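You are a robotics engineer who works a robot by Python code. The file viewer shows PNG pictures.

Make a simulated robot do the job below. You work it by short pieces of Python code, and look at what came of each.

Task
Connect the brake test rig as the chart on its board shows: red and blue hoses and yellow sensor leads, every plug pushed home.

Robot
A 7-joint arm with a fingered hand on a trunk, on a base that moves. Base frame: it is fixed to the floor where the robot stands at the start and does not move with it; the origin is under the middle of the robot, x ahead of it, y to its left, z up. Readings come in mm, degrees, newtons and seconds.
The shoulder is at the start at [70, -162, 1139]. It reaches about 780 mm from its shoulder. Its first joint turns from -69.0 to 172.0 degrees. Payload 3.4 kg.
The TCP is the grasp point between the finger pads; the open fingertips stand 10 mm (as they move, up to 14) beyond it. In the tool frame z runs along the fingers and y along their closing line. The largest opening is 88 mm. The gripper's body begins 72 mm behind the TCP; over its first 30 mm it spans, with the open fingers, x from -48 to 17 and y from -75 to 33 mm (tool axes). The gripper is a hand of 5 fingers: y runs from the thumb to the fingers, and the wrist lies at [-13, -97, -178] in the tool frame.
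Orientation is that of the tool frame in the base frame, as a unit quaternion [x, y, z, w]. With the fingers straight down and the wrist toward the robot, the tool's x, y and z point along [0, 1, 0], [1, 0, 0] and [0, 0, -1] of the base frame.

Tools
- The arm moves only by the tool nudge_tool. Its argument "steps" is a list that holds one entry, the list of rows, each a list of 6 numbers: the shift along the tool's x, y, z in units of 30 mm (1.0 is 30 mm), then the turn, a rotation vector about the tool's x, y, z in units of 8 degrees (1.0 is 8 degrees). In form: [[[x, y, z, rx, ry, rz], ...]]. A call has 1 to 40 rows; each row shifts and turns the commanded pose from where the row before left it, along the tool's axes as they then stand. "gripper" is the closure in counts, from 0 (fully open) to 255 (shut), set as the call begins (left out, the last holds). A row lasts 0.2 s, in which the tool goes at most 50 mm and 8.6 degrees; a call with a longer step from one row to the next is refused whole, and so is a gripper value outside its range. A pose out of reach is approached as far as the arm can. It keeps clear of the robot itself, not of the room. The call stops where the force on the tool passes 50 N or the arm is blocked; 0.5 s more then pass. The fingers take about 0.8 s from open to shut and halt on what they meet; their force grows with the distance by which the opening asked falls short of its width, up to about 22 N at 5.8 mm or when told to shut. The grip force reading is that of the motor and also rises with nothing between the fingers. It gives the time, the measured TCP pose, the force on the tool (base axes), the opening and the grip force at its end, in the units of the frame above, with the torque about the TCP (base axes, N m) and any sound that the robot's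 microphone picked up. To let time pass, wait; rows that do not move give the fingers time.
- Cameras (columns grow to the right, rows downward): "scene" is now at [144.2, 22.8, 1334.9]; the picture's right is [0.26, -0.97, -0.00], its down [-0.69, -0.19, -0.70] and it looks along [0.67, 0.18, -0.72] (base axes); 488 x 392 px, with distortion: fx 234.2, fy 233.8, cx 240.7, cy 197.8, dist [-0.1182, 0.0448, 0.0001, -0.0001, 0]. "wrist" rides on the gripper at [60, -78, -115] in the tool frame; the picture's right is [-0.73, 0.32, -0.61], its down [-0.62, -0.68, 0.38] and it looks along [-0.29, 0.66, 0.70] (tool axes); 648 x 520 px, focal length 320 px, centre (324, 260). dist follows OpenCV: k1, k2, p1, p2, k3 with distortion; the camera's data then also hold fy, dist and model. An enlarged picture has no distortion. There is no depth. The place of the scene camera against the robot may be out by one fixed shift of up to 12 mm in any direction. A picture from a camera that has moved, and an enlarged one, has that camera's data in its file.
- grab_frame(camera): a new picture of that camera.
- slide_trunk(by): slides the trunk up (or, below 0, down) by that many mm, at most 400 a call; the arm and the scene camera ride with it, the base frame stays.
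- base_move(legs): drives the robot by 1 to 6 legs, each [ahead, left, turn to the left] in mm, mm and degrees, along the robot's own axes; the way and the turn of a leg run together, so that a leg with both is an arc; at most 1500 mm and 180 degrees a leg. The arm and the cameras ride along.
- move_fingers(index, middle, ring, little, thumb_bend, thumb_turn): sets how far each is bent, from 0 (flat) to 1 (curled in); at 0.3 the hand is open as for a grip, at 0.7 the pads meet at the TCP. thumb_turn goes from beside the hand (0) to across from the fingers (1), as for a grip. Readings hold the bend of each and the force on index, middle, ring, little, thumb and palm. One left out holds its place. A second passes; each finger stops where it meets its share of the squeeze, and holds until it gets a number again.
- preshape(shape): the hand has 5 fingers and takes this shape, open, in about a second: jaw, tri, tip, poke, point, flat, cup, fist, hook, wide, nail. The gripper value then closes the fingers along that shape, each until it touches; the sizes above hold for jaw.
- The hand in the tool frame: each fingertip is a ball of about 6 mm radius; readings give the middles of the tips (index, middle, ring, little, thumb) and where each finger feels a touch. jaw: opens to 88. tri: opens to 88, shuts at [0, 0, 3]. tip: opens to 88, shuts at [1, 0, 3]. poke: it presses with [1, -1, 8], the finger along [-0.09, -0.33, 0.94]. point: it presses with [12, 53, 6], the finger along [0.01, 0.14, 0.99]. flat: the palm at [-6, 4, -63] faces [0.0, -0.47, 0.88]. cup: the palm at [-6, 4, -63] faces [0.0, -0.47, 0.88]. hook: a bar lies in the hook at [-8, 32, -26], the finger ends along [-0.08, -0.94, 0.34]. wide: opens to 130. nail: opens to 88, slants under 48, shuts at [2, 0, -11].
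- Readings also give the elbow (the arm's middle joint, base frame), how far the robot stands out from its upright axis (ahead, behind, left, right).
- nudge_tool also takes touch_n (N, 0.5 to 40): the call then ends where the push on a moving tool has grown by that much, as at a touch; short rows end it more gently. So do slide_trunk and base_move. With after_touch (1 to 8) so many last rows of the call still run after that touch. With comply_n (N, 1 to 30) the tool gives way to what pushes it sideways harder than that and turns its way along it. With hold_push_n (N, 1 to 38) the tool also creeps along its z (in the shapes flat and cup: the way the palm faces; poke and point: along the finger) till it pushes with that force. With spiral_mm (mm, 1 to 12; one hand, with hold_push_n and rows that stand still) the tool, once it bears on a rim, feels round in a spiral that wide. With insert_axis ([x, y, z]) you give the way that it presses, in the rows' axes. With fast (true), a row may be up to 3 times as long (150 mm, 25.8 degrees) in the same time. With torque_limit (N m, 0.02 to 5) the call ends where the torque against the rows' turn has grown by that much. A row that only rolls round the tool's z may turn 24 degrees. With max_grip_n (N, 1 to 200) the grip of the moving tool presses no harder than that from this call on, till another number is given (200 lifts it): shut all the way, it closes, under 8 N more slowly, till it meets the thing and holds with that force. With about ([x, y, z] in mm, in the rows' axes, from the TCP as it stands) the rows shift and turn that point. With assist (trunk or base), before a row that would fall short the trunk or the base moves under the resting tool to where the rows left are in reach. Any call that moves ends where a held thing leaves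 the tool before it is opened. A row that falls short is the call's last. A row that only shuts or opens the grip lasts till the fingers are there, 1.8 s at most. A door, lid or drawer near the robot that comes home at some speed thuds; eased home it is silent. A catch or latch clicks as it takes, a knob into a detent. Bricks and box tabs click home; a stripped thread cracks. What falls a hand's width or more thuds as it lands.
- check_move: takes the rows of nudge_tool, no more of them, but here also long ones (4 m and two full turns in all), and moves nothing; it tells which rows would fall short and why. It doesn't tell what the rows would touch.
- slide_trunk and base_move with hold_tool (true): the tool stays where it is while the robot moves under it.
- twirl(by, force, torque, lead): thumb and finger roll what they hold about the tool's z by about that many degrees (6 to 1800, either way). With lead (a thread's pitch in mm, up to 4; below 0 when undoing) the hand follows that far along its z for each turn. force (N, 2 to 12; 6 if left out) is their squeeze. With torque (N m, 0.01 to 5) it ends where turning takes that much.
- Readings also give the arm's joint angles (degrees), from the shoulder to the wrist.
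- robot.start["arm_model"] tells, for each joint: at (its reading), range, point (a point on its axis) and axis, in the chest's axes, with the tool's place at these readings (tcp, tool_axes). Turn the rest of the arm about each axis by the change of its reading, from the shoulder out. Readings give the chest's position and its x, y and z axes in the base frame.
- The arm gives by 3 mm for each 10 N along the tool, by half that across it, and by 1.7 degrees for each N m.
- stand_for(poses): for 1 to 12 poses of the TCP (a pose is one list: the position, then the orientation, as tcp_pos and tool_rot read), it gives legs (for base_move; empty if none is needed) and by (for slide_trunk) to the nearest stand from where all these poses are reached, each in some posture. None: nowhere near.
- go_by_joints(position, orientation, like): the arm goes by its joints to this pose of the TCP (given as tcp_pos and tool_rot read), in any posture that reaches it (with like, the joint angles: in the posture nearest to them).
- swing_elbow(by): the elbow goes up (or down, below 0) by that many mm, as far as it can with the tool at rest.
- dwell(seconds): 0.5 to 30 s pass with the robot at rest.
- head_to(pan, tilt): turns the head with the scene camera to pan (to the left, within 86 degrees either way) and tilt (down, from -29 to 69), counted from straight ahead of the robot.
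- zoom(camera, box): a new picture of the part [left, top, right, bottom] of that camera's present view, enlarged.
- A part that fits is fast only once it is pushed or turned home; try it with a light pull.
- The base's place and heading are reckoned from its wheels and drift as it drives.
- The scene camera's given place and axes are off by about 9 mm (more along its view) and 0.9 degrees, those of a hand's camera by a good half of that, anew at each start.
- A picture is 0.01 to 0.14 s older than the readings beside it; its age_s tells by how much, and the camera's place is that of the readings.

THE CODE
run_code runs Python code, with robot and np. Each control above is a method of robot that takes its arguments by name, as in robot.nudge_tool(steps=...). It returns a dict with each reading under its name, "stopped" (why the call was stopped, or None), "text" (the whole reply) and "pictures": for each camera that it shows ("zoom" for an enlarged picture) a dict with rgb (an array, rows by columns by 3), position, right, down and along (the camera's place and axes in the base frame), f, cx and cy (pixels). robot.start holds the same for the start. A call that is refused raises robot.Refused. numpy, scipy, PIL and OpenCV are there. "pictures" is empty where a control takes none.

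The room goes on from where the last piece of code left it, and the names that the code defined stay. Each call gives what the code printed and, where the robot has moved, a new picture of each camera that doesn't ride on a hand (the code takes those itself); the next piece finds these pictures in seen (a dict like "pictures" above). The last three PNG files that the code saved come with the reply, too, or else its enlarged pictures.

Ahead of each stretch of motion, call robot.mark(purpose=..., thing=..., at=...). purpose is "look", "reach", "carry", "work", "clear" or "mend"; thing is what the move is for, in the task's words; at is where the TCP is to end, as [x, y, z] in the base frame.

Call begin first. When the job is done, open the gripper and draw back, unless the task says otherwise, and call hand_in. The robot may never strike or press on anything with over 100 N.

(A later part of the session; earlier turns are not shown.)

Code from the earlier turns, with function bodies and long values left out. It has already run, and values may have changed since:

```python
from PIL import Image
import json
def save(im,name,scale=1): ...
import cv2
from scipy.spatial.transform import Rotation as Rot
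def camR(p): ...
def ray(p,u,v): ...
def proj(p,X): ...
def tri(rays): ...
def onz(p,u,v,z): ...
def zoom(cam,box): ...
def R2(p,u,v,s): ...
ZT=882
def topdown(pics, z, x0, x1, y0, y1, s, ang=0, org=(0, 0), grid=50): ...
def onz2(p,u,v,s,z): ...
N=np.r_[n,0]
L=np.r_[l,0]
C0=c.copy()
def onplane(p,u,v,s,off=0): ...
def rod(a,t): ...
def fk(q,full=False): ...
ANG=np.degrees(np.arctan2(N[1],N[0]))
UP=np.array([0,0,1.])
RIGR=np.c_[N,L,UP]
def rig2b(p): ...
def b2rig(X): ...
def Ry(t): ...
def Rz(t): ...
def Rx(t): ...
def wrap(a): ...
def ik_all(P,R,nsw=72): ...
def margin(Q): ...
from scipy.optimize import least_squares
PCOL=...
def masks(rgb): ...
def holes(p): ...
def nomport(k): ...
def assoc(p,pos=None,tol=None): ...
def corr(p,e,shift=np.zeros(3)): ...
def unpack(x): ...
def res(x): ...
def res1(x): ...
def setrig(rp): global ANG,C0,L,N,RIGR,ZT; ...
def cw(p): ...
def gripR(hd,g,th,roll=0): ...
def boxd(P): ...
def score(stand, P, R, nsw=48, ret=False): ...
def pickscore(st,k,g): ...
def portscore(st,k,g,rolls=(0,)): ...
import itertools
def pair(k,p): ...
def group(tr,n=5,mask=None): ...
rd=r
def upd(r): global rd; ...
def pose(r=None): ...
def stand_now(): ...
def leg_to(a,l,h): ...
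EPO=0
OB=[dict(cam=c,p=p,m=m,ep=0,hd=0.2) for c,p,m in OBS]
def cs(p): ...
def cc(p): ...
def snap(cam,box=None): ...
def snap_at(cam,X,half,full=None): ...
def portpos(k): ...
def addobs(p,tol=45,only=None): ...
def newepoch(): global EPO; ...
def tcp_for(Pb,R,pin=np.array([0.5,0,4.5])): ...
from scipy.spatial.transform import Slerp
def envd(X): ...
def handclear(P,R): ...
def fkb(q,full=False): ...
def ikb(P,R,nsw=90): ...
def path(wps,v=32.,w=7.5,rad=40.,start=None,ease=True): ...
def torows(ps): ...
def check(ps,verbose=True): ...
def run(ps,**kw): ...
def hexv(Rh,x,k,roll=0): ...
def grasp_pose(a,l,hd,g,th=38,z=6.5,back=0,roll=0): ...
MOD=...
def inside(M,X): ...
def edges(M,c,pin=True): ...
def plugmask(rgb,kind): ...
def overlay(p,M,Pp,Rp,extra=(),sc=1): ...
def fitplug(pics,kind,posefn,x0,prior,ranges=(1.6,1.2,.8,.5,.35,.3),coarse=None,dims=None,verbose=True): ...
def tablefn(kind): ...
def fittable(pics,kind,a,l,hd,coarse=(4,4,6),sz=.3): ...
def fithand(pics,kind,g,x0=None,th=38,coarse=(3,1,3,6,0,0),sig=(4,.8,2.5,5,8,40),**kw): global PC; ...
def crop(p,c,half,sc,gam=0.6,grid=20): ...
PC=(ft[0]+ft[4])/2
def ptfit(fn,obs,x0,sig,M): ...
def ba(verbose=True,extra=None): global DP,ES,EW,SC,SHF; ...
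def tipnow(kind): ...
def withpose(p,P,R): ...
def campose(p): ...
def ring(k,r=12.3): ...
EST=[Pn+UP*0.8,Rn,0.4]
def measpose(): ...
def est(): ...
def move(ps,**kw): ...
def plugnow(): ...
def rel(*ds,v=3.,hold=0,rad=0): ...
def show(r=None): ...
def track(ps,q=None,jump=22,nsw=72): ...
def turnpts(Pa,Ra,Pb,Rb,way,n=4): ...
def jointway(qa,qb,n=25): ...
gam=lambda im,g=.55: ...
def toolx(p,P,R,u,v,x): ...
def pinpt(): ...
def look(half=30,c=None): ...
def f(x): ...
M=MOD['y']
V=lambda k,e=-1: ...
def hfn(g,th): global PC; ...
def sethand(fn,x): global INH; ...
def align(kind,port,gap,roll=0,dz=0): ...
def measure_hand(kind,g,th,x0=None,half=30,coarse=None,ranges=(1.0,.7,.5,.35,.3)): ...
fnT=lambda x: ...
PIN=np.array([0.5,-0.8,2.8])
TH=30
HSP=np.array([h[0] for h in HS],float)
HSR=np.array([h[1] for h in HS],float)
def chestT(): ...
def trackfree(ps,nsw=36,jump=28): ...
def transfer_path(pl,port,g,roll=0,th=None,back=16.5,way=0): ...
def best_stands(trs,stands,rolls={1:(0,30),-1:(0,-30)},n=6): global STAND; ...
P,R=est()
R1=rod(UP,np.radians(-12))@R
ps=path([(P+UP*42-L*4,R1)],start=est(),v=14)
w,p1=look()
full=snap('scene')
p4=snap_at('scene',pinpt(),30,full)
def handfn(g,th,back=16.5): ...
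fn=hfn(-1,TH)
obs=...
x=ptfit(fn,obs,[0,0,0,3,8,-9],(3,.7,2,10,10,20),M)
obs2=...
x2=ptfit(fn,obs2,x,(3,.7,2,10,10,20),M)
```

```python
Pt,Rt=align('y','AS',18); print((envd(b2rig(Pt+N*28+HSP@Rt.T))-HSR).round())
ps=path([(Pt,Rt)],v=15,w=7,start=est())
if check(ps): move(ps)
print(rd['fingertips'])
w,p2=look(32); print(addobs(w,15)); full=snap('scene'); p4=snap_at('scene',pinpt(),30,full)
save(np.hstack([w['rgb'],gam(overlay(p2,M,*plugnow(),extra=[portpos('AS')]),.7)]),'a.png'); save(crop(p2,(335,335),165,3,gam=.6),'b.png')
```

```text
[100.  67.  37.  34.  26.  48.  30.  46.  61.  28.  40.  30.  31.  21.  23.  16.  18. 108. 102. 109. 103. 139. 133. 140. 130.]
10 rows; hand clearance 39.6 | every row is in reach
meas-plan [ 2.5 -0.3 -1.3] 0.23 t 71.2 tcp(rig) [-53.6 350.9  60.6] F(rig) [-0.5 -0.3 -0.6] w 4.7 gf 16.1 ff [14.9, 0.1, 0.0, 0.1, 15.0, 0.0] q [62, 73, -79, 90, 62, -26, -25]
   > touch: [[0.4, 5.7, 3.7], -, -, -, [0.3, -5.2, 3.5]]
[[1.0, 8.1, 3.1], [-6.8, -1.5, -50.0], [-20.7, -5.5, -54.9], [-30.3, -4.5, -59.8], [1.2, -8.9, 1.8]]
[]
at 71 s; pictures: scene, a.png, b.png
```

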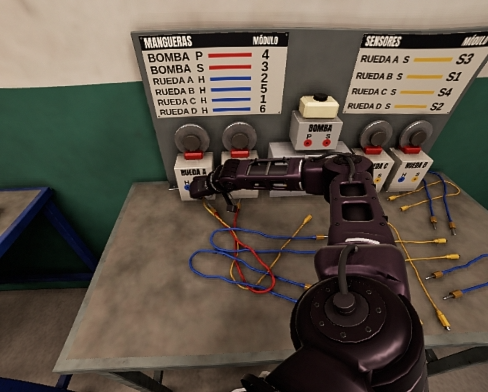

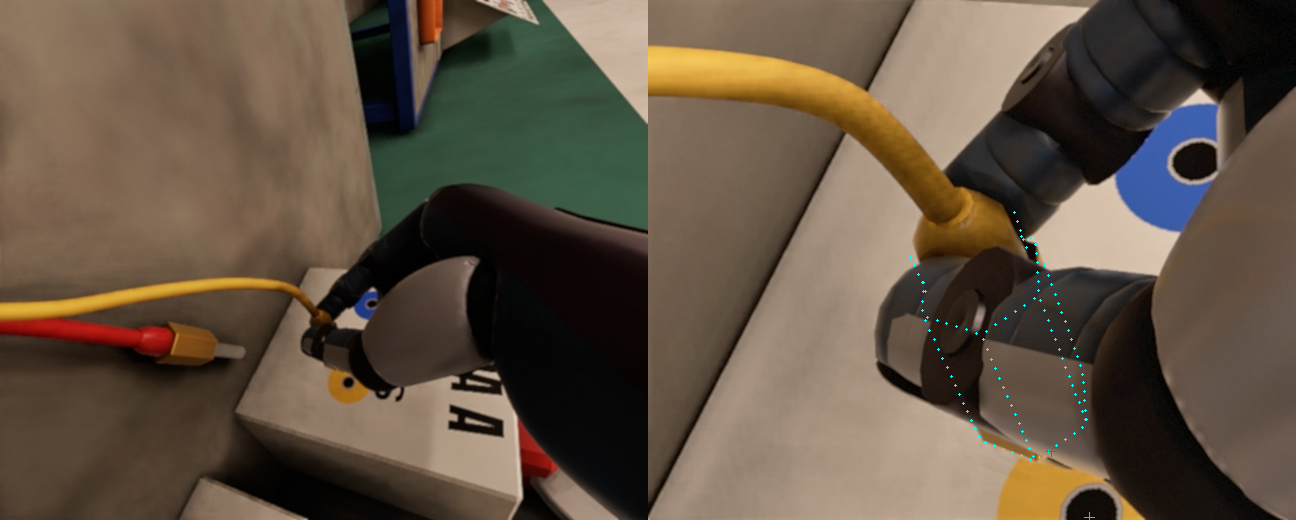

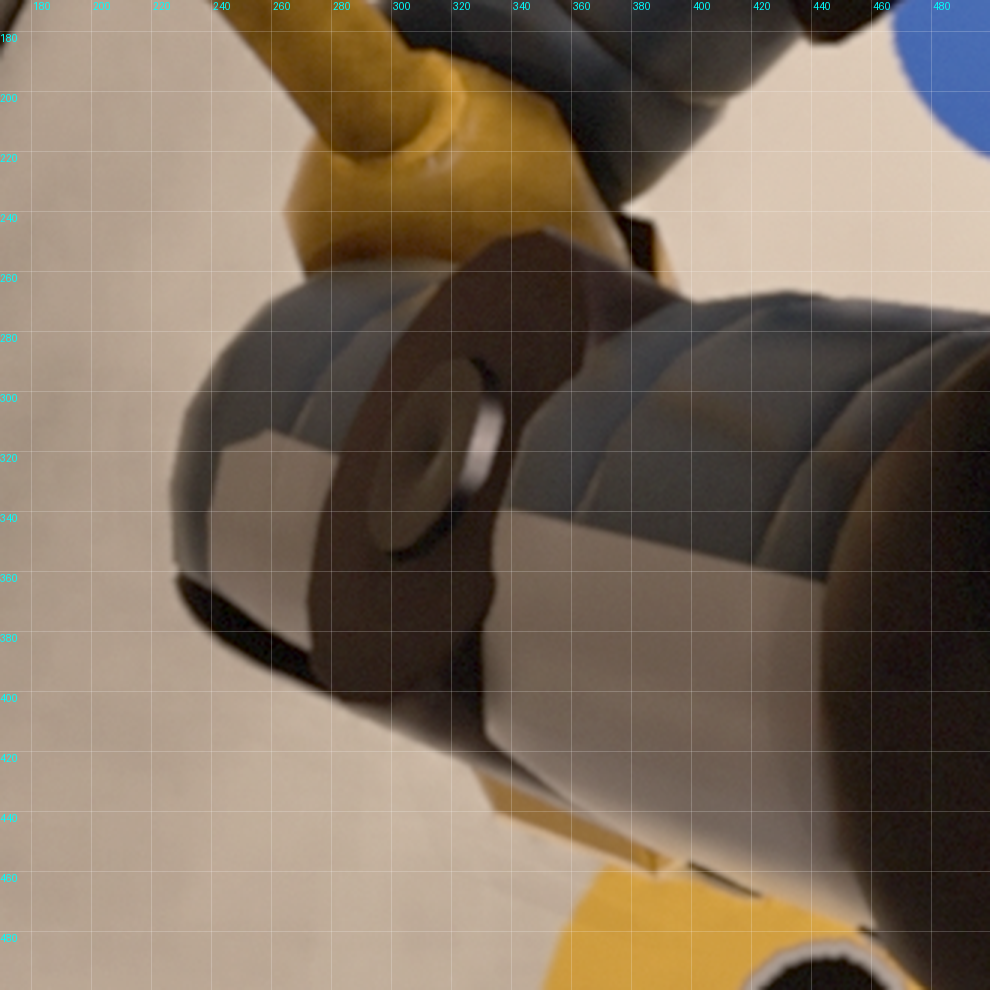

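```python
HR={'y':2.7,'b':3.6,'r':3.6}
def findhole(p,k,search=3.0):
    q=cc(p); X=portpos(k); g=cv2.GaussianBlur(p['rgb'].astype(np.float32).mean(2),(0,0),0.8); lg=np.log(g+12)
    t=np.linspace(0,2*np.pi,48,endpoint=False); U=np.outer(np.cos(t),L)+np.outer(np.sin(t),UP); r=HR[PCOL[k]]
    def samp(d,rr):
        uv=proj(q,X+d[0]*L+d[1]*UP+rr*U).astype(np.float32); return cv2.remap(lg,uv[None,:,0],uv[None,:,1],cv2.INTER_LINEAR,borderValue=0)[0]
    def sco(d,wd=.35): return np.clip(samp(d,r+wd)-samp(d,r-wd),-.2,.8).mean()
    gs=np.arange(-search,search+.01,.3); d=np.array(max(itertools.product(gs,gs),key=sco))
    for _ in range(2):
        rr=np.arange(r-.9,r+.9,.05); prof=np.array([np.exp(samp(d,x)) for x in rr]); gr=prof[2:]-prof[:-2]; j=gr.argmax(0); re=rr[1:-1][j]
        ok=(np.log(prof.max(0)/prof[0])>.5)&(prof[0]<np.percentile(prof[0],30)+20)
        if ok.sum()<14: return None
        s=least_squares(lambda x:(x[2]+x[0]*np.cos(t)+x[1]*np.sin(t)-re)[ok],[0,0,r],loss='cauchy',f_scale=.08); d=d+s.x[:2]
    n=(np.abs(s.fun)<.12).sum()
    if n<18: return None
    return proj(q,X+d[0]*L+d[1]*UP)[0],d,s.x[2],n
def vis_fix(ks,w=None,apply=True,store=True):
    """correct EST position from holes seen by the wrist camera"""
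    w=w or withpose(snap('wrist'),*est()); P,R=est(); A=[];b=[];m=[]
    for k in ks:
        uv=proj(cw(w),portpos(k))[0]
        if not(8<uv[0]<640 and 8<uv[1]<512): continue
        raw=snap_at('wrist',portpos(k),20,w); z=withpose(raw,P,R); h=findhole(z,k)
        if h is None: continue
        print('  hole',k,'off(l,z)',h[1].round(2),'r',round(h[2],2),h[3])
        o,d=ray(cw(z),*h[0]); Mx=np.eye(3)-np.outer(d,d); A.append(Mx/.15); b.append(Mx@(portpos(k)-o)/.15)
        if store: OB.append(dict(cam='w',p={kk:v for kk,v in z.items() if kk!='rgb'},m=[(k,h[0][0],h[0][1])],ep=EPO,hd=z['hd']))
    if not A: print('  no hole'); return None
    A.append(np.eye(3)/.8); b.append(np.zeros(3)); dP=np.linalg.lstsq(np.vstack(A),np.concatenate(b),rcond=None)[0]
    print('  fix',(dP@RIGR).round(2))
    if apply: EST[0]=P+dP; EST[2]=0.2
    return dP
vis_fix(['AS','AH'],w); print('tip',tipnow('y'),b2rig(portpos('AS')),plugnow()[1][:,0]@RIGR)
print(addobs(p4,15))
```

```text
hole AS off(l,z) [0.62 0.03] r 3.26 46
  hole AH off(l,z) [0.85 0.02] r 3.68 38
  fix [ 0.46 -0.43 -0.18]
tip [-15.331 351.701  56.639] [  0.    352.488  57.998] [ 1.    -0.003 -0.002]
[('AH', np.float64(0.1), np.float64(0.2))]
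at 71 s; pictures: 214_zoom.png, 215_zoom.png
```

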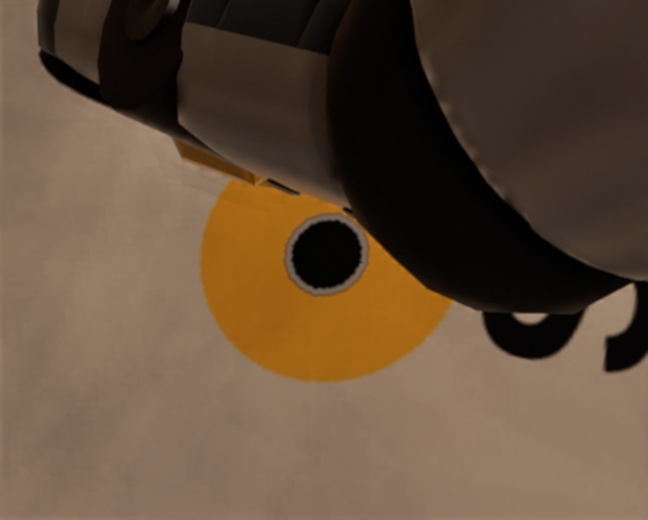

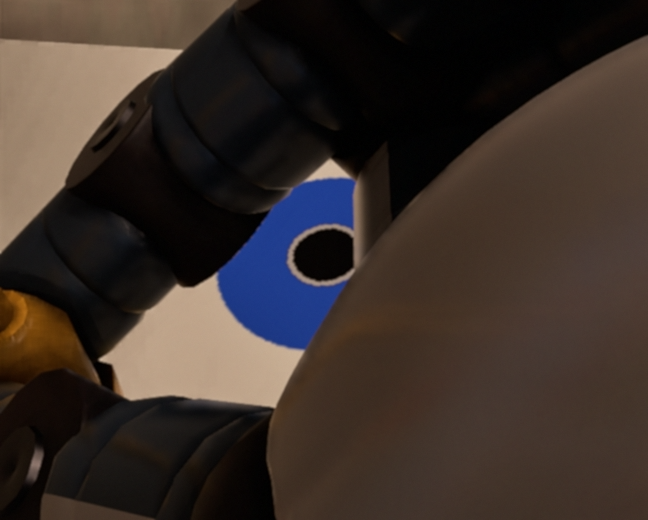

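```python
HR['y']=3.25;HR['b']=HR['r']=3.7
Pt,Rt=align('y','AS',4)
robot.mark(purpose='work',thing='push yellow plug into RUEDA A S',at=(Pt+N*14).tolist())
ps=path([(Pt,Rt)],v=4,start=est(),ease=False); ps+=path([(Pt+N*16,Rt)],v=1.6,start=ps[-1],ease=False)[1:]
move(ps,touch_n=3); print('tip',tipnow('y'),rd['fingertips'])
w,p3=look(32); full=snap('scene'); p4=snap_at('scene',pinpt(),30,full)
save(np.hstack([gam(overlay(p3,M,*plugnow(),extra=[portpos('AS')]),.7),cv2.resize(gam(p4['rgb'],.8),(648,520),interpolation=cv2.INTER_CUBIC)]),'a.png')
```

```text
STOPPED: stopped in row 9: the force on the tool changed by as much as was asked; the commanded pose now lies on the row's line, as far along as the tool got
meas-plan [-11.9   1.1  -0. ] 0.16 t 73.7 tcp(rig) [-38.5 352.5  61.4] F(rig) [-1.  -1.   0.2] w 4.7 gf 16.1 ff [15.1, 0.0, 0.1, 0.0, 15.3, 0.1] q [63, 71, -79, 85, 69, -26, -32]
   > touch: [[0.6, 5.5, 3.1], -, -, -, [1.2, -4.5, 3.3]]
tip [  0.128 353.522  57.972] [[1.0, 8.1, 3.1], [-6.8, -1.5, -50.0], [-20.7, -5.5, -54.9], [-30.3, -4.5, -59.8], [1.7, -8.9, 1.9]]
at 74 s; pictures: scene, a.png
```

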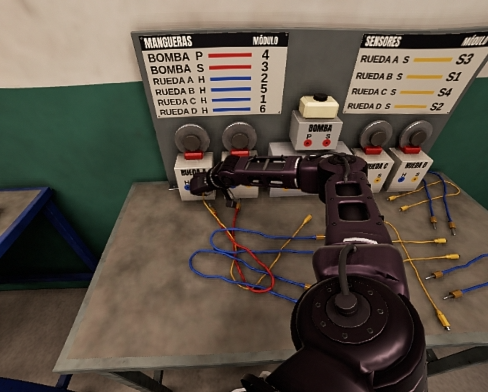

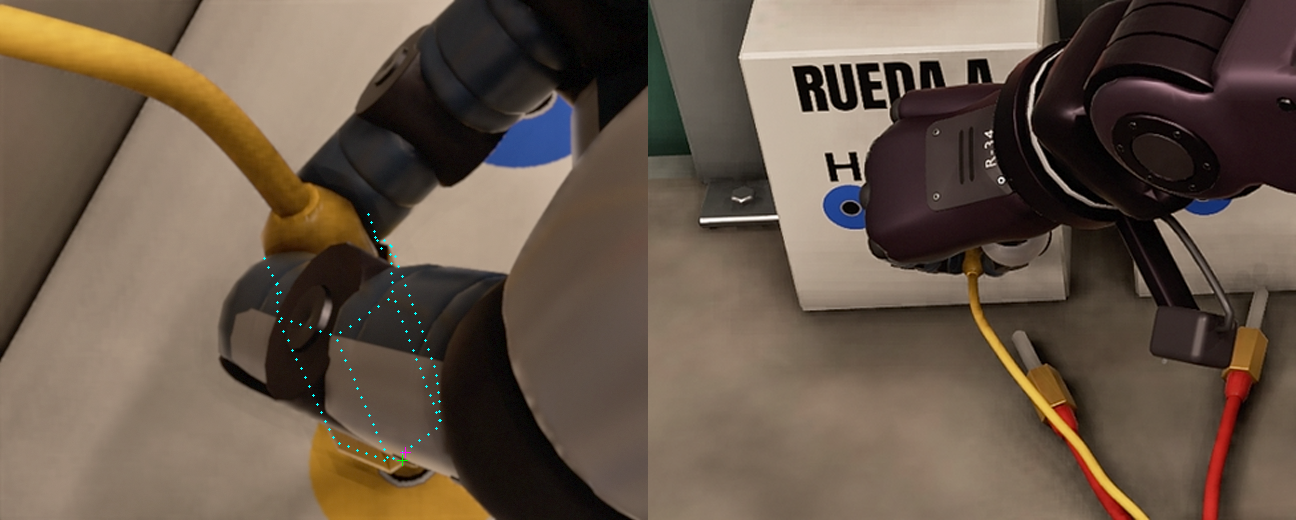

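```python
ps=rel((0.4,-0.8,0),(13,-0.8,0),v=1.3)
move(ps,touch_n=8); print('tip',tipnow('y'),rd['fingertips'])
w,p3=look(32); full=snap('scene'); p4=snap_at('scene',pinpt(),30,full)
save(np.hstack([gam(overlay(p3,M,*plugnow(),extra=[portpos('AS')]),.7),cv2.resize(gam(p4['rgb'],.8),(648,520),interpolation=cv2.INTER_CUBIC)]),'a.png')
```

```text
STOPPED: stopped in row 10: the force on the tool changed by as much as was asked; the commanded pose now lies on the row's line, as far along as the tool got
meas-plan [-9.8  0.8  0.6] 0.37 t 76.2 tcp(rig) [-35.1 353.4  60.7] F(rig) [-4.5 -0.2 -1.2] w 5.2 gf 16.2 ff [15.8, 0.0, 0.0, 0.1, 16.7, 0.0] q [63, 71, -79, 84, 72, -26, -35]
   > touch: [[1.0, 4.1, 3.3], -, -, -, [0.6, -5.3, 3.5]]
tip [  3.357 353.573  58.312] [[1.3, 6.7, 3.6], [-6.8, -1.5, -50.0], [-20.9, -4.2, -54.5], [-30.3, -4.5, -59.8], [0.9, -8.8, 3.2]]
at 76 s; pictures: scene, a.png
```

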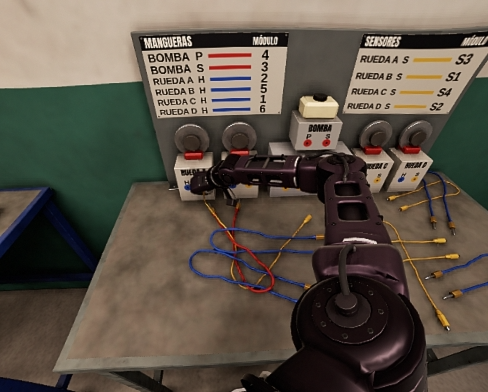

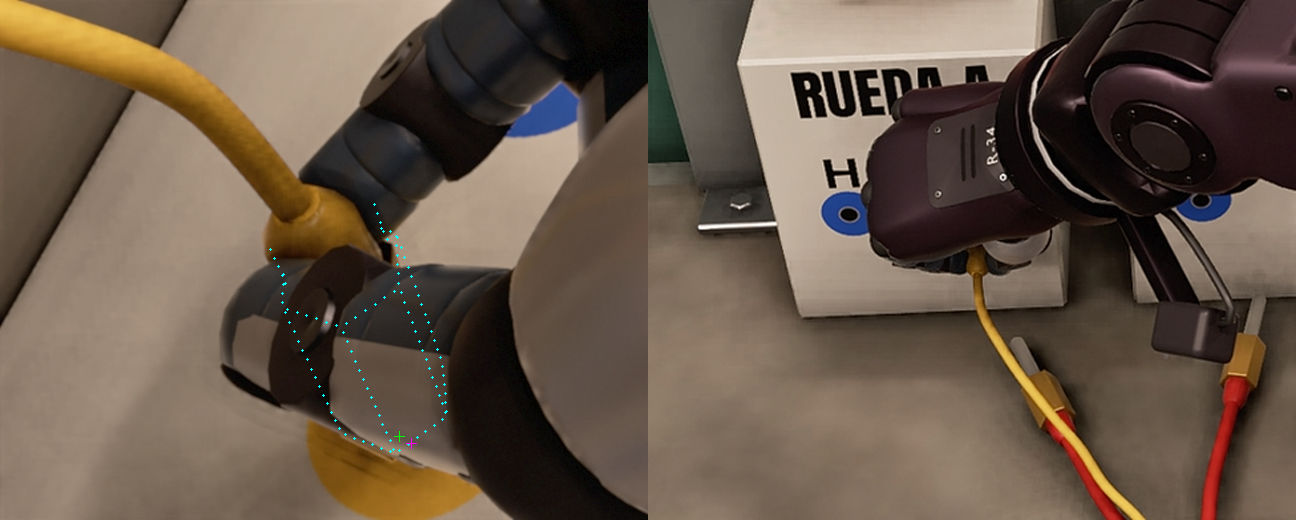

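```python
def hold_push(F,n=6,**kw):
    P,R=est(); ax=(R.T@N).tolist(); ps=[(P,R)]*(n+1)
    return move(ps,hold_push_n=F,insert_axis=ax,**kw)
try:
    hold_push(14); print('tip',tipnow('y'),rd['fingertips'])
except robot.Refused as e: print(e)
w,p3=look(32); full=snap('scene'); p4=snap_at('scene',pinpt(),30,full)
save(np.hstack([gam(overlay(p3,M,*plugnow(),extra=[portpos('AS')]),.7),cv2.resize(gam(p4['rgb'],.8),(648,520),interpolation=cv2.INTER_CUBIC)]),'a.png')
```

```text
meas-plan [ 2.9  0.2 -0.6] 0.29 t 77.6 tcp(rig) [-31.8 353.   60.8] F(rig) [-10.9   0.7  -1.3] w 5.4 gf 16.3 ff [19.1, 0.0, 0.1, 0.0, 18.7, 0.0] q [63, 71, -79, 82, 74, -26, -37]
   mean F(rig) [-9.9 -0.2 -0.3]
   > touch: [[0.2, 5.2, 2.9], -, -, -, [2.0, -7.0, 2.7]]
tip [  6.313 353.904  57.813] [[1.3, 6.7, 3.6], [-6.8, -1.5, -50.0], [-20.9, -4.2, -54.5], [-30.3, -4.5, -59.8], [2.0, -9.0, 2.4]]
at 78 s; pictures: scene, a.png
```

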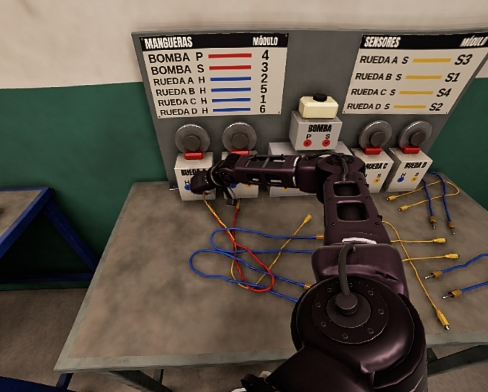

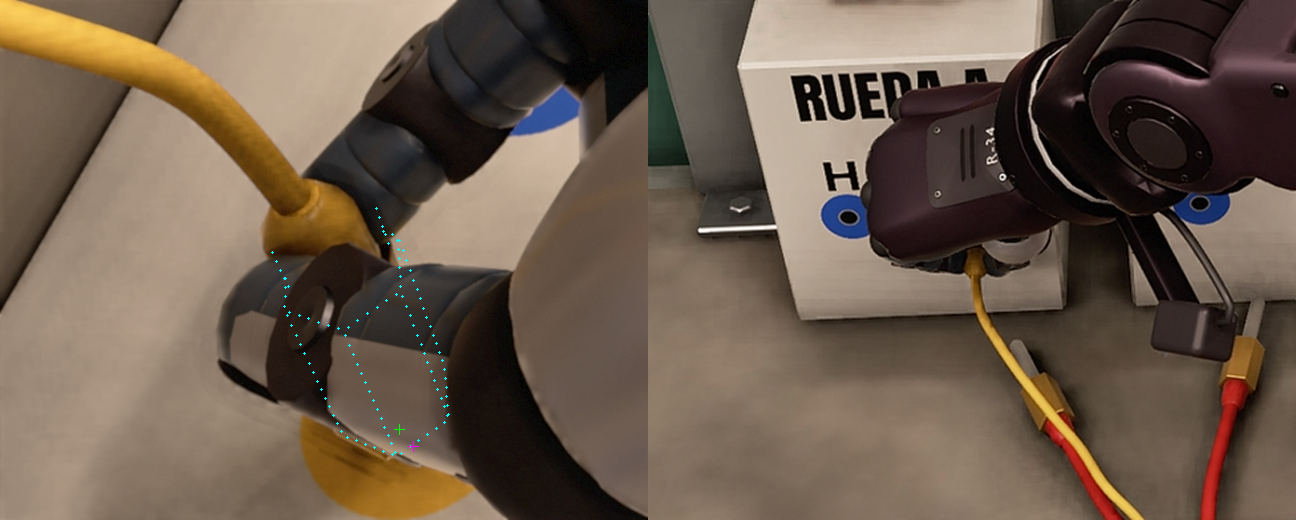

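```python
hold_push(17,n=8); print('tip',tipnow('y'),rd['fingertips'])
w,p3=look(32); full=snap('scene'); p4=snap_at('scene',pinpt(),30,full)
save(np.hstack([gam(overlay(p3,M,*plugnow(),extra=[portpos('AS')]),.7),cv2.resize(gam(p4['rgb'],.8),(648,520),interpolation=cv2.INTER_CUBIC)]),'a.png')
```

```text
meas-plan [ 3.  -1.   1.2] 0.06 t 79.4 tcp(rig) [-29.  351.9  62. ] F(rig) [-15.8   1.    1.1] w 5.3 gf 16.2 ff [19.9, 0.0, 0.0, 0.1, 19.1, 0.0] q [63, 70, -79, 81, 76, -26, -40]
   mean F(rig) [-12.7   0.3   0. ]
   > touch: [[1.2, 5.0, 2.7], -, -, -, [0.3, -6.3, 2.6]]
   > heard: snap
tip [  9.293 352.885  58.995] [[1.3, 6.7, 3.6], [-6.8, -1.5, -50.0], [-20.9, -4.2, -54.5], [-30.3, -4.5, -59.8], [2.0, -9.0, 2.4]]
at 79 s; pictures: scene, a.png
```

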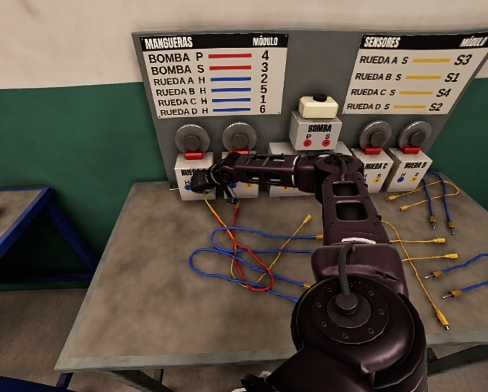

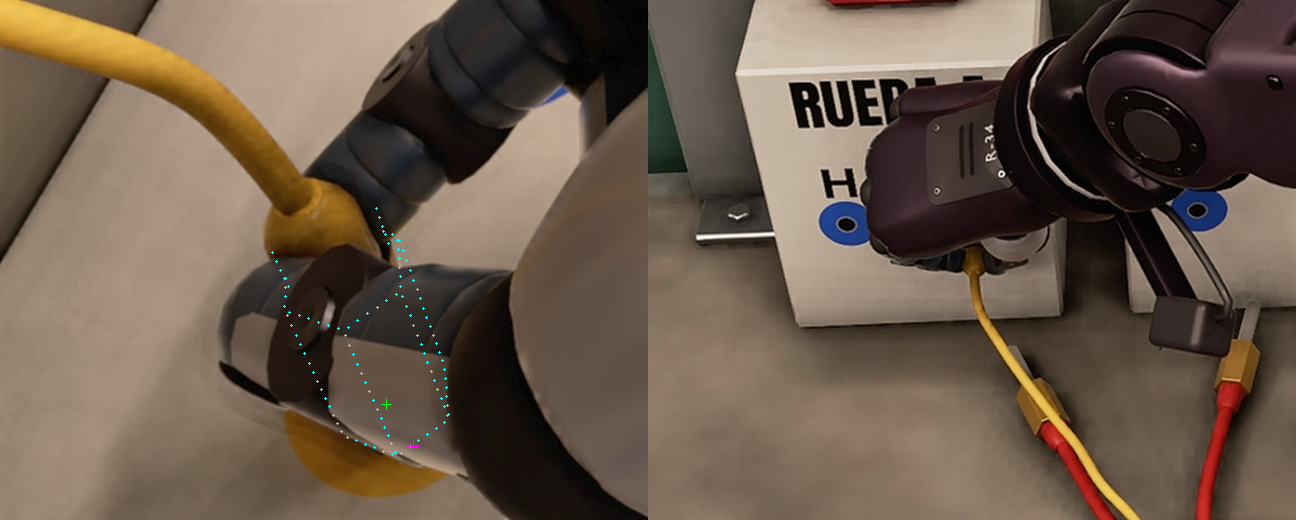

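```python
robot.mark(purpose='work',thing='light pull on the plug in RUEDA A S',at=(est()[0]-N*1).tolist())
def rawrel(d,n,hold=2,**kw):
    P,R=est(); v=(R.T@(RIGR@np.array(d,float))/30/n).tolist()+[0,0,0]
    r=upd(robot.nudge_tool(steps=[[v]*n+[[0]*6]*hold],**kw)); Pm,Rm=measpose(); EST[0],EST[1],EST[2]=Pm,Rm,.45; show(); return r
def meanF():
    for ln in rd['text'].split('\n'):
        if ln.startswith('mean force'): return np.array(json.loads(ln.split(':')[1]))@RIGR
    return np.array(rd['ft_force'])@RIGR
rawrel((-6,0,0),2); print('tip',tipnow('y'))
```

```text
t 80.3 tcp(rig) [-29.4 352.   62.4] F(rig) [-7.8  0.7  0.8] w 5.2 gf 15.7 ff [17.8, 0.1, 0.0, 0.1, 17.5, 0.0] q [63, 70, -79, 82, 75, -26, -39]
   mean F(rig) [-7.6  0.7  1.3]
   > touch: [[0.3, 4.3, 2.6], -, -, -, [1.4, -6.1, 3.3]]
tip [  8.167 353.191  58.781]
at 80 s; pictures: scene
```

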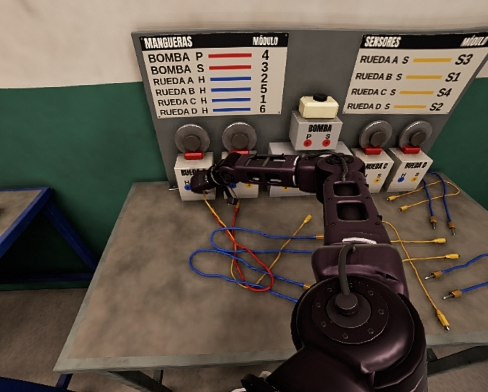

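```python
rawrel((-8,0,0),3); print('tip',tipnow('y'))
w,p3=look(32); save(gam(overlay(p3,M,*plugnow(),extra=[portpos('AS')]),.7),'a.png')
```

```text
t 81.4 tcp(rig) [-33.  350.9  59.6] F(rig) [ 3.  -0.2  0.4] w 5.2 gf 16.2 ff [13.9, 0.1, 0.0, 0.0, 15.7, 0.1] q [63, 71, -79, 84, 72, -26, -35]
   mean F(rig) [ 3.5 -0.9  1.3]
   > touch: [[1.4, 4.8, 3.3], -, -, -, [-1.1, -5.6, 3.7]]
tip [  5.419 352.519  56.454]
at 81 s; pictures: scene, a.png
```

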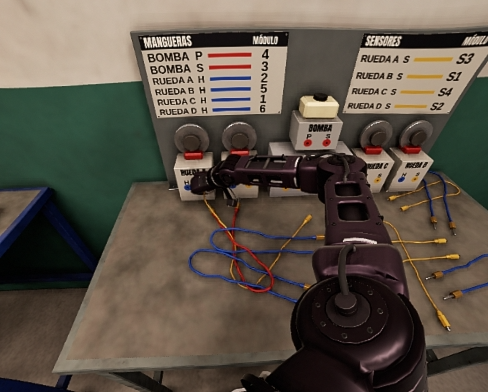

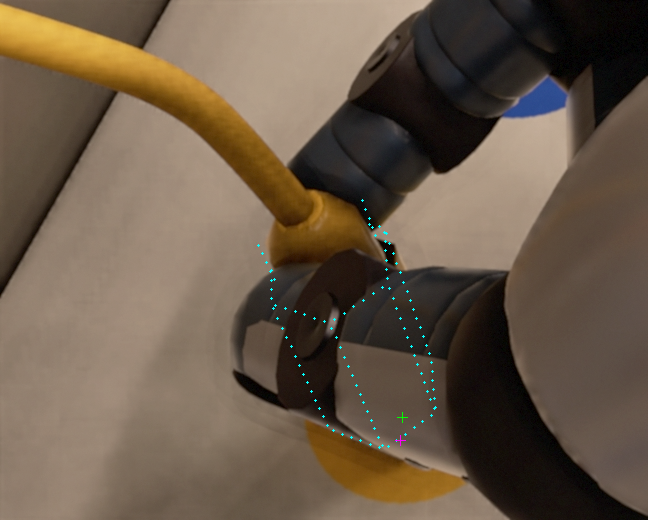

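```python
robot.mark(purpose='clear',thing='plug in RUEDA A S',at=(est()[0]+RIGR@np.array([-25,0,35.])).tolist())
rawrel((2,0,0),1,hold=1,gripper=178)
move(rel((-4,0,10),(-22,0,32),v=12,rad=10))
w,p3=look(35,portpos('AS')-N*15); vis_fix(['AH','BH','BS'],w); p3=withpose(p3,*est())
full=snap('scene'); p4=snap_at('scene',portpos('AS')-N*15,30,full)
def portfn(k):
    def fn(x):
        Rp=RIGR@Rz(np.radians(x[3]))@Ry(np.radians(x[4]))@Rx(np.radians(x[5])); return portpos(k)+RIGR@np.array([-x[0],x[1],x[2]])-Rp[:,0]*MOD['y' if PCOL[k]=='y' else 'h']['Lh']/2,Rp
    return fn
xp=fitplug([p3],'y',portfn('AS'),[0,0,0,0,0,-21],lambda x:np.array(x)/np.array([4,.3,.3,2,2,100]),coarse=(3,0,0,0,0,10))
save(np.hstack([gam(overlay(p3,M,*portfn('AS')(xp)),.7),cv2.resize(gam(p4['rgb'],.8),(648,520),interpolation=cv2.INTER_CUBIC)]),'a.png')
```

```text
t 82.5 tcp(rig) [-32.6 353.1  59.7] F(rig) [ 0.1 -0.3  0.2] w 24.8 gf 0.0 ff [0.1, 0.0, 0.0, 0.0, 0.0, 0.0] q [63, 71, -79, 83, 72, -26, -36]
meas-plan [-1.7 -1.5 -2. ] 0.07 t 83.9 tcp(rig) [-57.6 350.3  89.5] F(rig) [-0.2  0.4  0.4] w 25.7 gf 0.0 ff [0.1, 0.0, 0.1, 0.0, 0.1, 0.0] q [64, 75, -77, 93, 66, -31, -27]
  no hole
fit [ -2.01   1.22   0.01  -2.96  -8.88 -27.63] inliers 39 of 107
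at 84 s; pictures: scene, a.png
```

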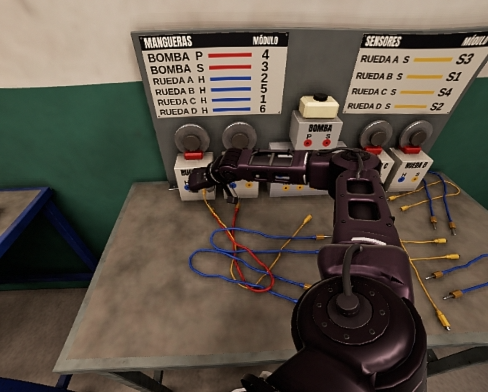

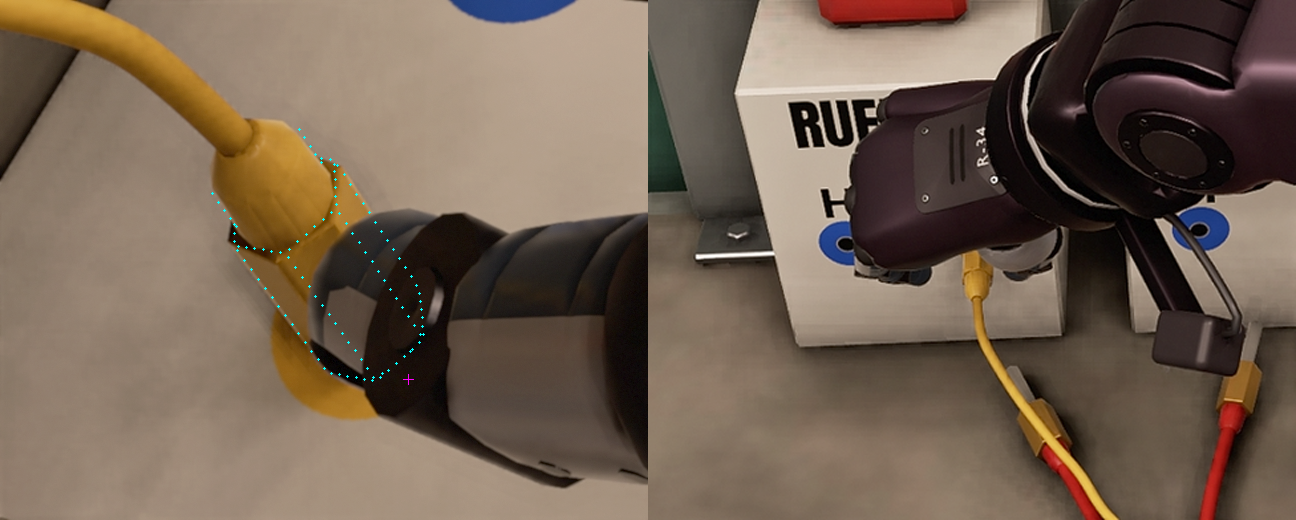

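```python
def scenemap(a0=-520,a1=30,l0=-650,l1=500,s=1.3,name='a.png',z=6):
    full=snap('scene'); pics=[full]
    for a in np.arange(a0+90,a1+60,170):
        for l in np.arange(l0+100,l1+50,200):
            X=rig2b([a,l,z]); c=(X-full['position'])@full['along']
            if c<100: continue
            uv=proj(cc(full),X)[0]
            if -20<uv[0]<508 and -20<uv[1]<412: pics.append(snap_at('scene',X,150,full))
    topdown([cc(p) for p in pics],ZT+z,a0,a1,l0,l1,s,ang=ANG,org=C0[:2]).save(name); return full
def scenefit(kind,a,l,hd,full=None,coarse=(8,8,12)):
    p=snap_at('scene',rig2b([a,l,6]),30,full)
    x=fitplug([p],kind,tablefn(kind),[a,l,hd,-0.5,0,0],lambda x:np.array([(x[3]+.5)/.2,x[4]/3,x[5]/1]),coarse=tuple(coarse)+(0,0,0),ranges=(2.5,2,1.5,1.2,1))
    uv=proj(cc(p),tablefn(kind)(x)[0])[0]*2; im=overlay(p,MOD[kind],*tablefn(kind)(x),sc=2)
    return x,np.array(Image.fromarray(im).crop((int(uv[0]-200),int(uv[1]-200),int(uv[0]+200),int(uv[1]+200))))
MOD['y']['pr']=2.4
full=scenemap(l0=-450)
x,im=scenefit('y',-116,21,-45,full); save(im,'b.png')
```

```text
fit [-115.88   20.31  -45.74   -0.63   -1.17    0.59] inliers 48 of 109
at 84 s; pictures: a.png, b.png
```

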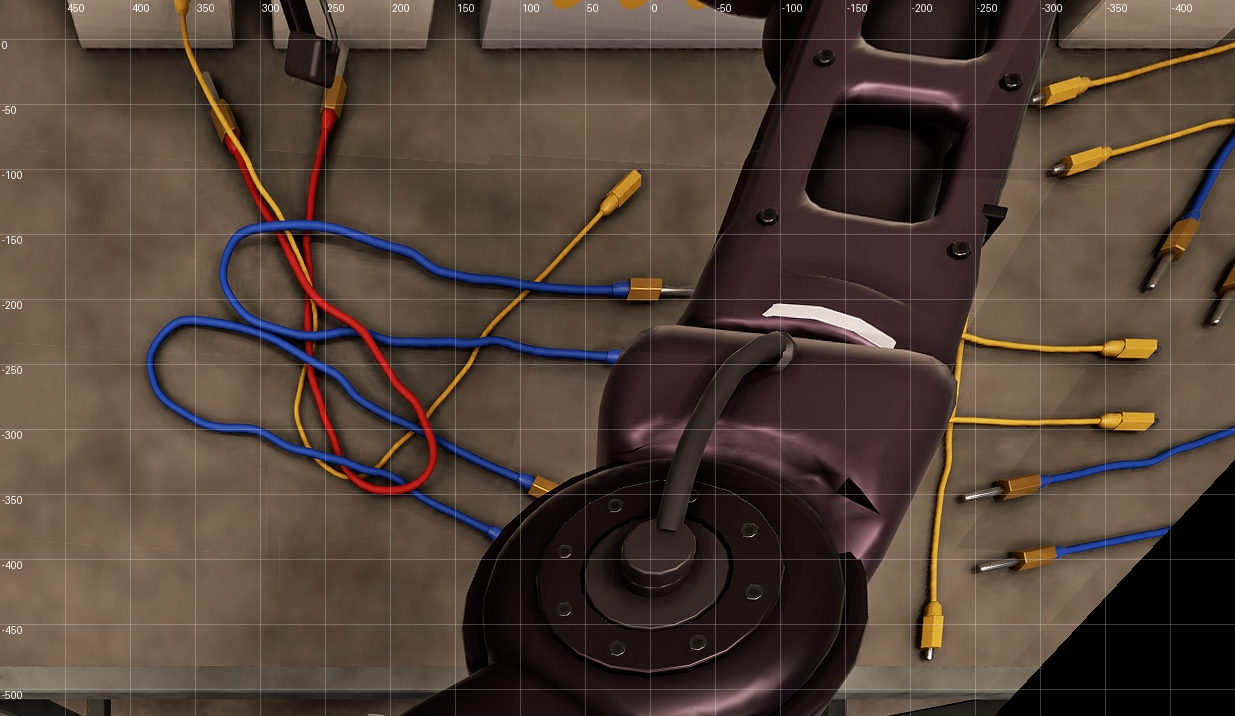

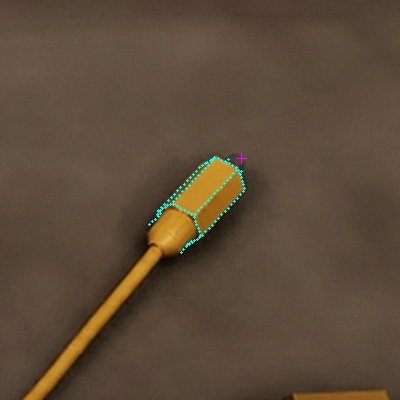

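```python
TH=25; BACK=16.5
def boot_pose(kind,x,g,th=None,dz=0,skew=0,roll=0):
    Pp,Rp=tablefn(kind)(x); B=Pp-Rp[:,0]*BACK+UP*dz; R=RIGR@gripR(x[2]+skew,g,th or TH,roll); return B-R@PIN,R
def clear(P,R): return (envd(b2rig(P+HSP@R.T))-HSR).round().astype(int)
Pg,Rg=boot_pose('y',x,-1)
for roll in (0,-15,-25):
    ps2=transfer_path(x[:3],'S3',-1,roll); b,q=trackfree(ps2); print(roll,b,None if q is None else (q[0].round(),q[-1].round()),clear(*ps2[-1]).min())
P,R=est(); ps=path([(rig2b([-100,280,105]),Slerp([0,1],Rot.from_matrix([R,Rg]))(.2).as_matrix()),(Pg+UP*75+L*30,Rg),(Pg+UP*26,Rg)],start=est(),v=32)
robot.mark(purpose='reach',thing='yellow sensor lead, plug for S3',at=Pg.tolist())
if check(ps): move(ps,gripper=178)
def hoverfit(kind,x,sz=.5,coarse=(2,2,3,0,0,0),fixks=()):
    w=withpose(snap('wrist'),*est())
    if fixks: vis_fix(fixks,w); w=withpose(w,*est())
    z=withpose(snap_at('wrist',tablefn(kind)(x)[0]+UP*3,34,w),*est())
    x2=fitplug([z],kind,tablefn(kind),x,lambda y:np.array([(y[3]-TZ-12*np.abs(np.sin(np.radians(y[5]))))/sz,y[4]/8,y[5]/4]),coarse=coarse)
    save(np.hstack([w['rgb'],overlay(z,MOD[kind],*tablefn(kind)(x2))]),'a.png'); return x2,w,z
TZ=-0.7
xh,w,z=hoverfit('y',x,fixks=['BS','BH','S3','S4','S2'])
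```

```text
0 0.022095543358327478 (array([-40.,  42.,  49., 105.,  47., -53., -25.]), array([  -1.,   69.,   30.,   30.,   99.,  -78., -123.])) 8
-15 26.832662272459853 (array([-30., 116., -52., 105., 136.,  36., -36.]), array([-37., 101., -29.,  51.,  11.,  45.,  38.])) 8
-25 21.314559789457157 (array([  91.,  114., -126.,  105.,   30.,  -24.,   29.]), array([  55.,   94.,  -88.,   59.,  127.,  -43., -106.])) 8
14 rows; hand clearance 34.1 | every row is in reach
meas-plan [1.  0.6 1.8] 0.29 t 87.9 tcp(rig) [-126.8   33.    36.1] F(rig) [ 0.   0.1 -0.4] w 25.7 gf 0.0 ff [0.0, 0.0, 0.1, 0.1, 0.2, 0.0] q [69, 113, -109, 109, 23, -22, 43]
  hole BS off(l,z) [ 0.66 -0.74] r 3.2 46
  hole BH off(l,z) [ 0.56 -0.67] r 3.67 45
  hole S4 off(l,z) [ 0.18 -0.9 ] r 3.24 46
  fix [ 0.34 -0.38  0.68]
fit [-118.57   22.06  -41.84    0.16   -0.13    4.08] inliers 58 of 109
at 88 s; pictures: scene, a.png
```

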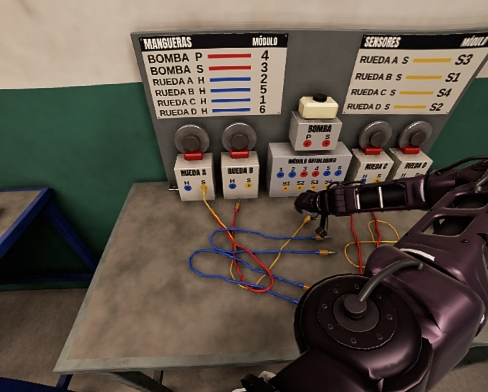

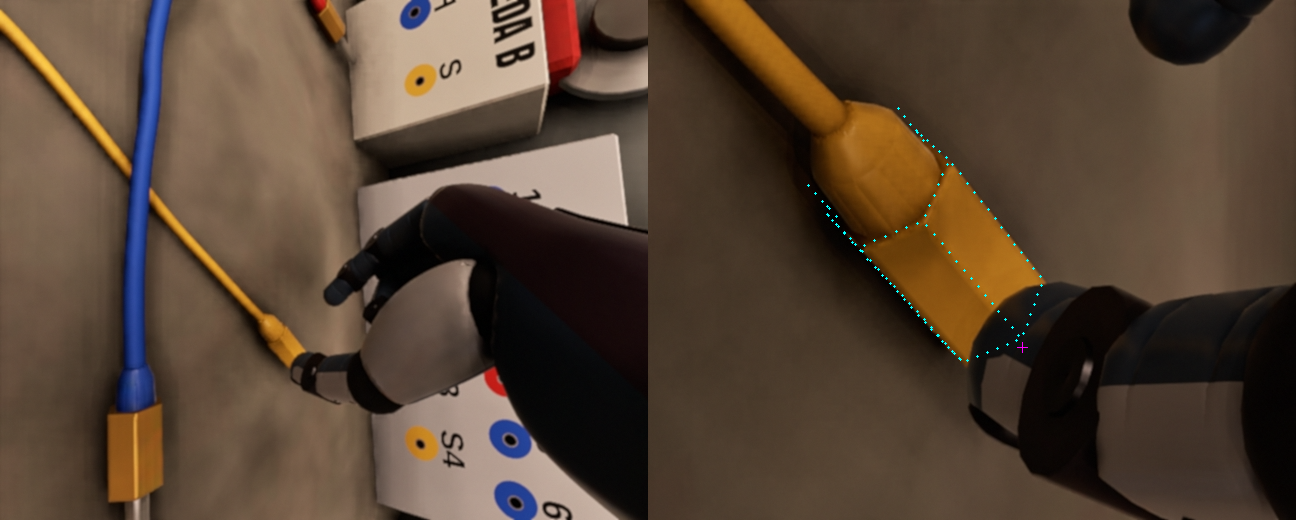

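```python
xh=fitplug([z],'y',tablefn('y'),x,lambda y:np.array([(y[3]-TZ)/.3,y[4]/2,y[5]/.3]),coarse=(2,2,2,0,0,0)); im0=overlay(z,M,*tablefn('y')(xh))
Pg,Rg=boot_pose('y',xh,-1)
ps=path([(Pg+UP*5,Rg)],start=est(),v=8,ease=False); ps+=path([(Pg-UP*0.5,Rg)],v=1.5,start=ps[-1],ease=False)[1:]
move(ps,touch_n=1.5); print('pinch',b2rig(pinpt()),'boot',b2rig(Pg+Rg@PIN),rd['fingertips'])
w,p0=look(); save(np.hstack([im0,gam(overlay(p0,M,*tablefn('y')(xh),extra=[pinpt()]),.7)]),'a.png')
```

```text
fit [-116.74   20.87  -44.64   -0.46   -0.39   -0.06] inliers 55 of 109
STOPPED: stopped in row 7: the force on the tool changed by as much as was asked; the commanded pose now lies on the row's line, as far along as the tool got
meas-plan [-1.3  0.7  1.5] 0.25 t 90.4 tcp(rig) [-129.8   34.7    9.3] F(rig) [ 0.9 -0.5 -0.2] w 25.8 gf 0.1 ff [0.0, 0.1, 0.0, 0.0, 0.0, 0.0] q [77, 111, -119, 106, 15, -21, 48]
pinch [-129.256   33.012    6.664] boot [-128.483   32.459    5.466] [[0.6, 18.8, 2.4], [-6.8, -3.6, -39.8], [-20.9, -6.3, -47.5], [-29.5, -7.2, -51.9], [-0.6, -19.9, 3.3]]
at 90 s; pictures: scene, a.png
```

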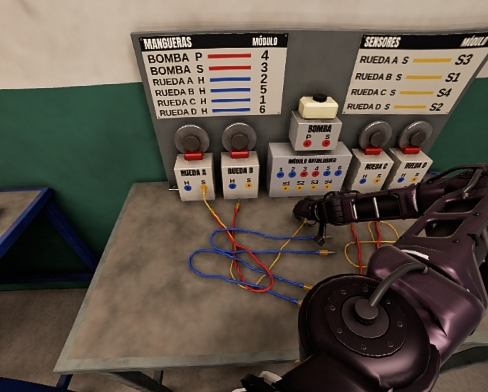

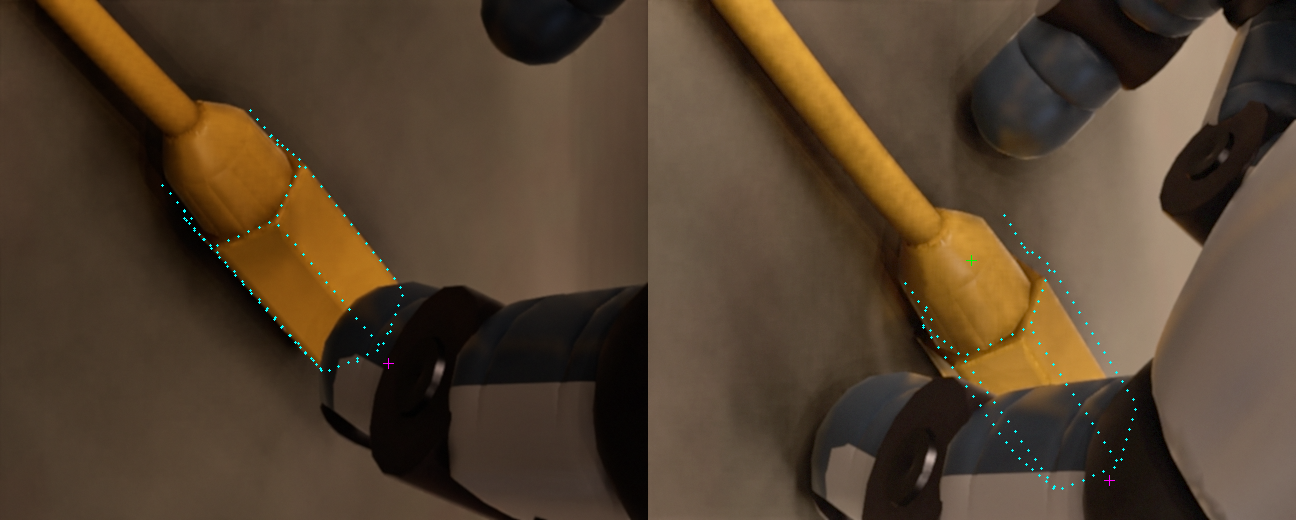

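```python
def relfit(kind,x,z):
    """shift of the camera-side estimate that makes the plug fit; orientation kept"""
    Pp,Rp=tablefn(kind)(x); fn=lambda y:(Pp+RIGR@y[:3],Rp@Rz(np.radians(y[3]))@Ry(np.radians(y[4]))@Rx(np.radians(y[5])))
    y=fitplug([z],kind,fn,np.zeros(6),lambda y:np.array(y)/np.array([1,1,1,1,.5,2]),coarse=(2.5,2.5,2.5,0,0,0)); return fn(y)
Pp,Rp=relfit('y',xh,p0); B=Pp-Rp[:,0]*BACK; Rh_=RIGR@Rz(np.radians(xh[2])); print('boot - pinch (along,left,up)',(B-pinpt())@Rh_)
save(gam(overlay(p0,M,Pp,Rp,extra=[pinpt(),B]),.7),'a.png')
```

```text
fit [-0.58 -0.68 -0.69  1.31 -0.06 -0.32] inliers 37 of 108
boot - pinch (along,left,up) [ 1.008 -1.119 -1.903]
at 90 s; pictures: a.png
```

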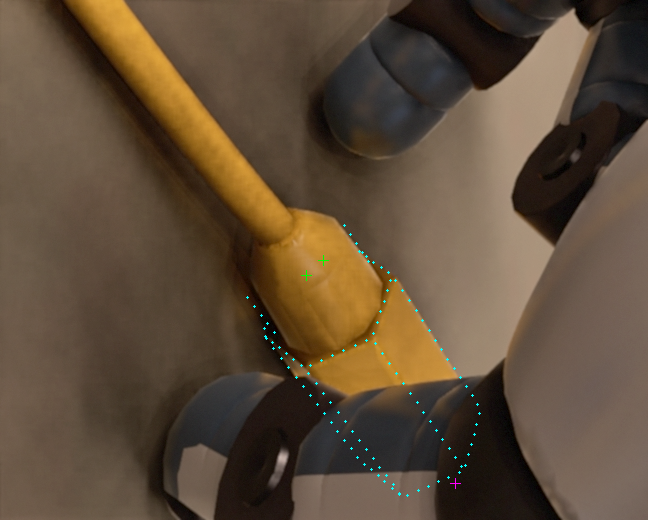

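```python
d=Rz(np.radians(xh[2]))@np.array([0.6,-0.9,-0.7])
move(rel(tuple(d),hold=3),gripper=255,max_grip_n=16); print(rd['fingertips'])
robot.mark(purpose='carry',thing='yellow plug to S3',at=(portpos('S3')-N*28).tolist())
move(rel((0,0,14),v=7)); print(rd['fingertips'])
w,p1=look(34,pinpt()+Rh_[:,0]*12); save(crop(p1,(324,260),250,2,gam=.6),'a.png')
```

```text
meas-plan [0.3 0.5 0.5] 0.26 t 91.6 tcp(rig) [-130.2   33.6    9. ] F(rig) [ 0.3 -0.5  4. ] w 2.6 gf 15.1 ff [11.7, 0.1, 0.0, 0.0, 9.2, 0.1] q [77, 111, -119, 106, 15, -21, 49]
   mean F(rig) [0.5 0.7 3.6]
   > touch: [[1.5, 6.4, 5.8], -, -, -, [0.1, -4.6, 4.5]]
[[1.3, 8.5, 3.6], [-6.6, -3.1, -41.2], [-20.8, -6.1, -48.1], [-30.9, -7.1, -52.5], [0.3, -8.5, 3.2]]
meas-plan [ 0.3 -1.3  0.8] 0.14 t 92.9 tcp(rig) [-130.9   32.4   23.6] F(rig) [ 0.3 -0.3  0.3] w 1.2 gf 7.4 ff [6.8, 0.0, 0.1, 0.0, 7.2, 0.0] q [72, 112, -114, 108, 19, -21, 46]
   > touch: [[0.9, 4.7, 5.1], -, -, -, [-0.4, -4.5, 4.0]]
[[1.2, 9.4, 3.9], [-7.2, -1.9, -48.4], [-20.6, -5.1, -53.6], [-30.0, -6.3, -58.3], [0.3, -7.8, 3.3]]
at 93 s; pictures: scene, a.png
```

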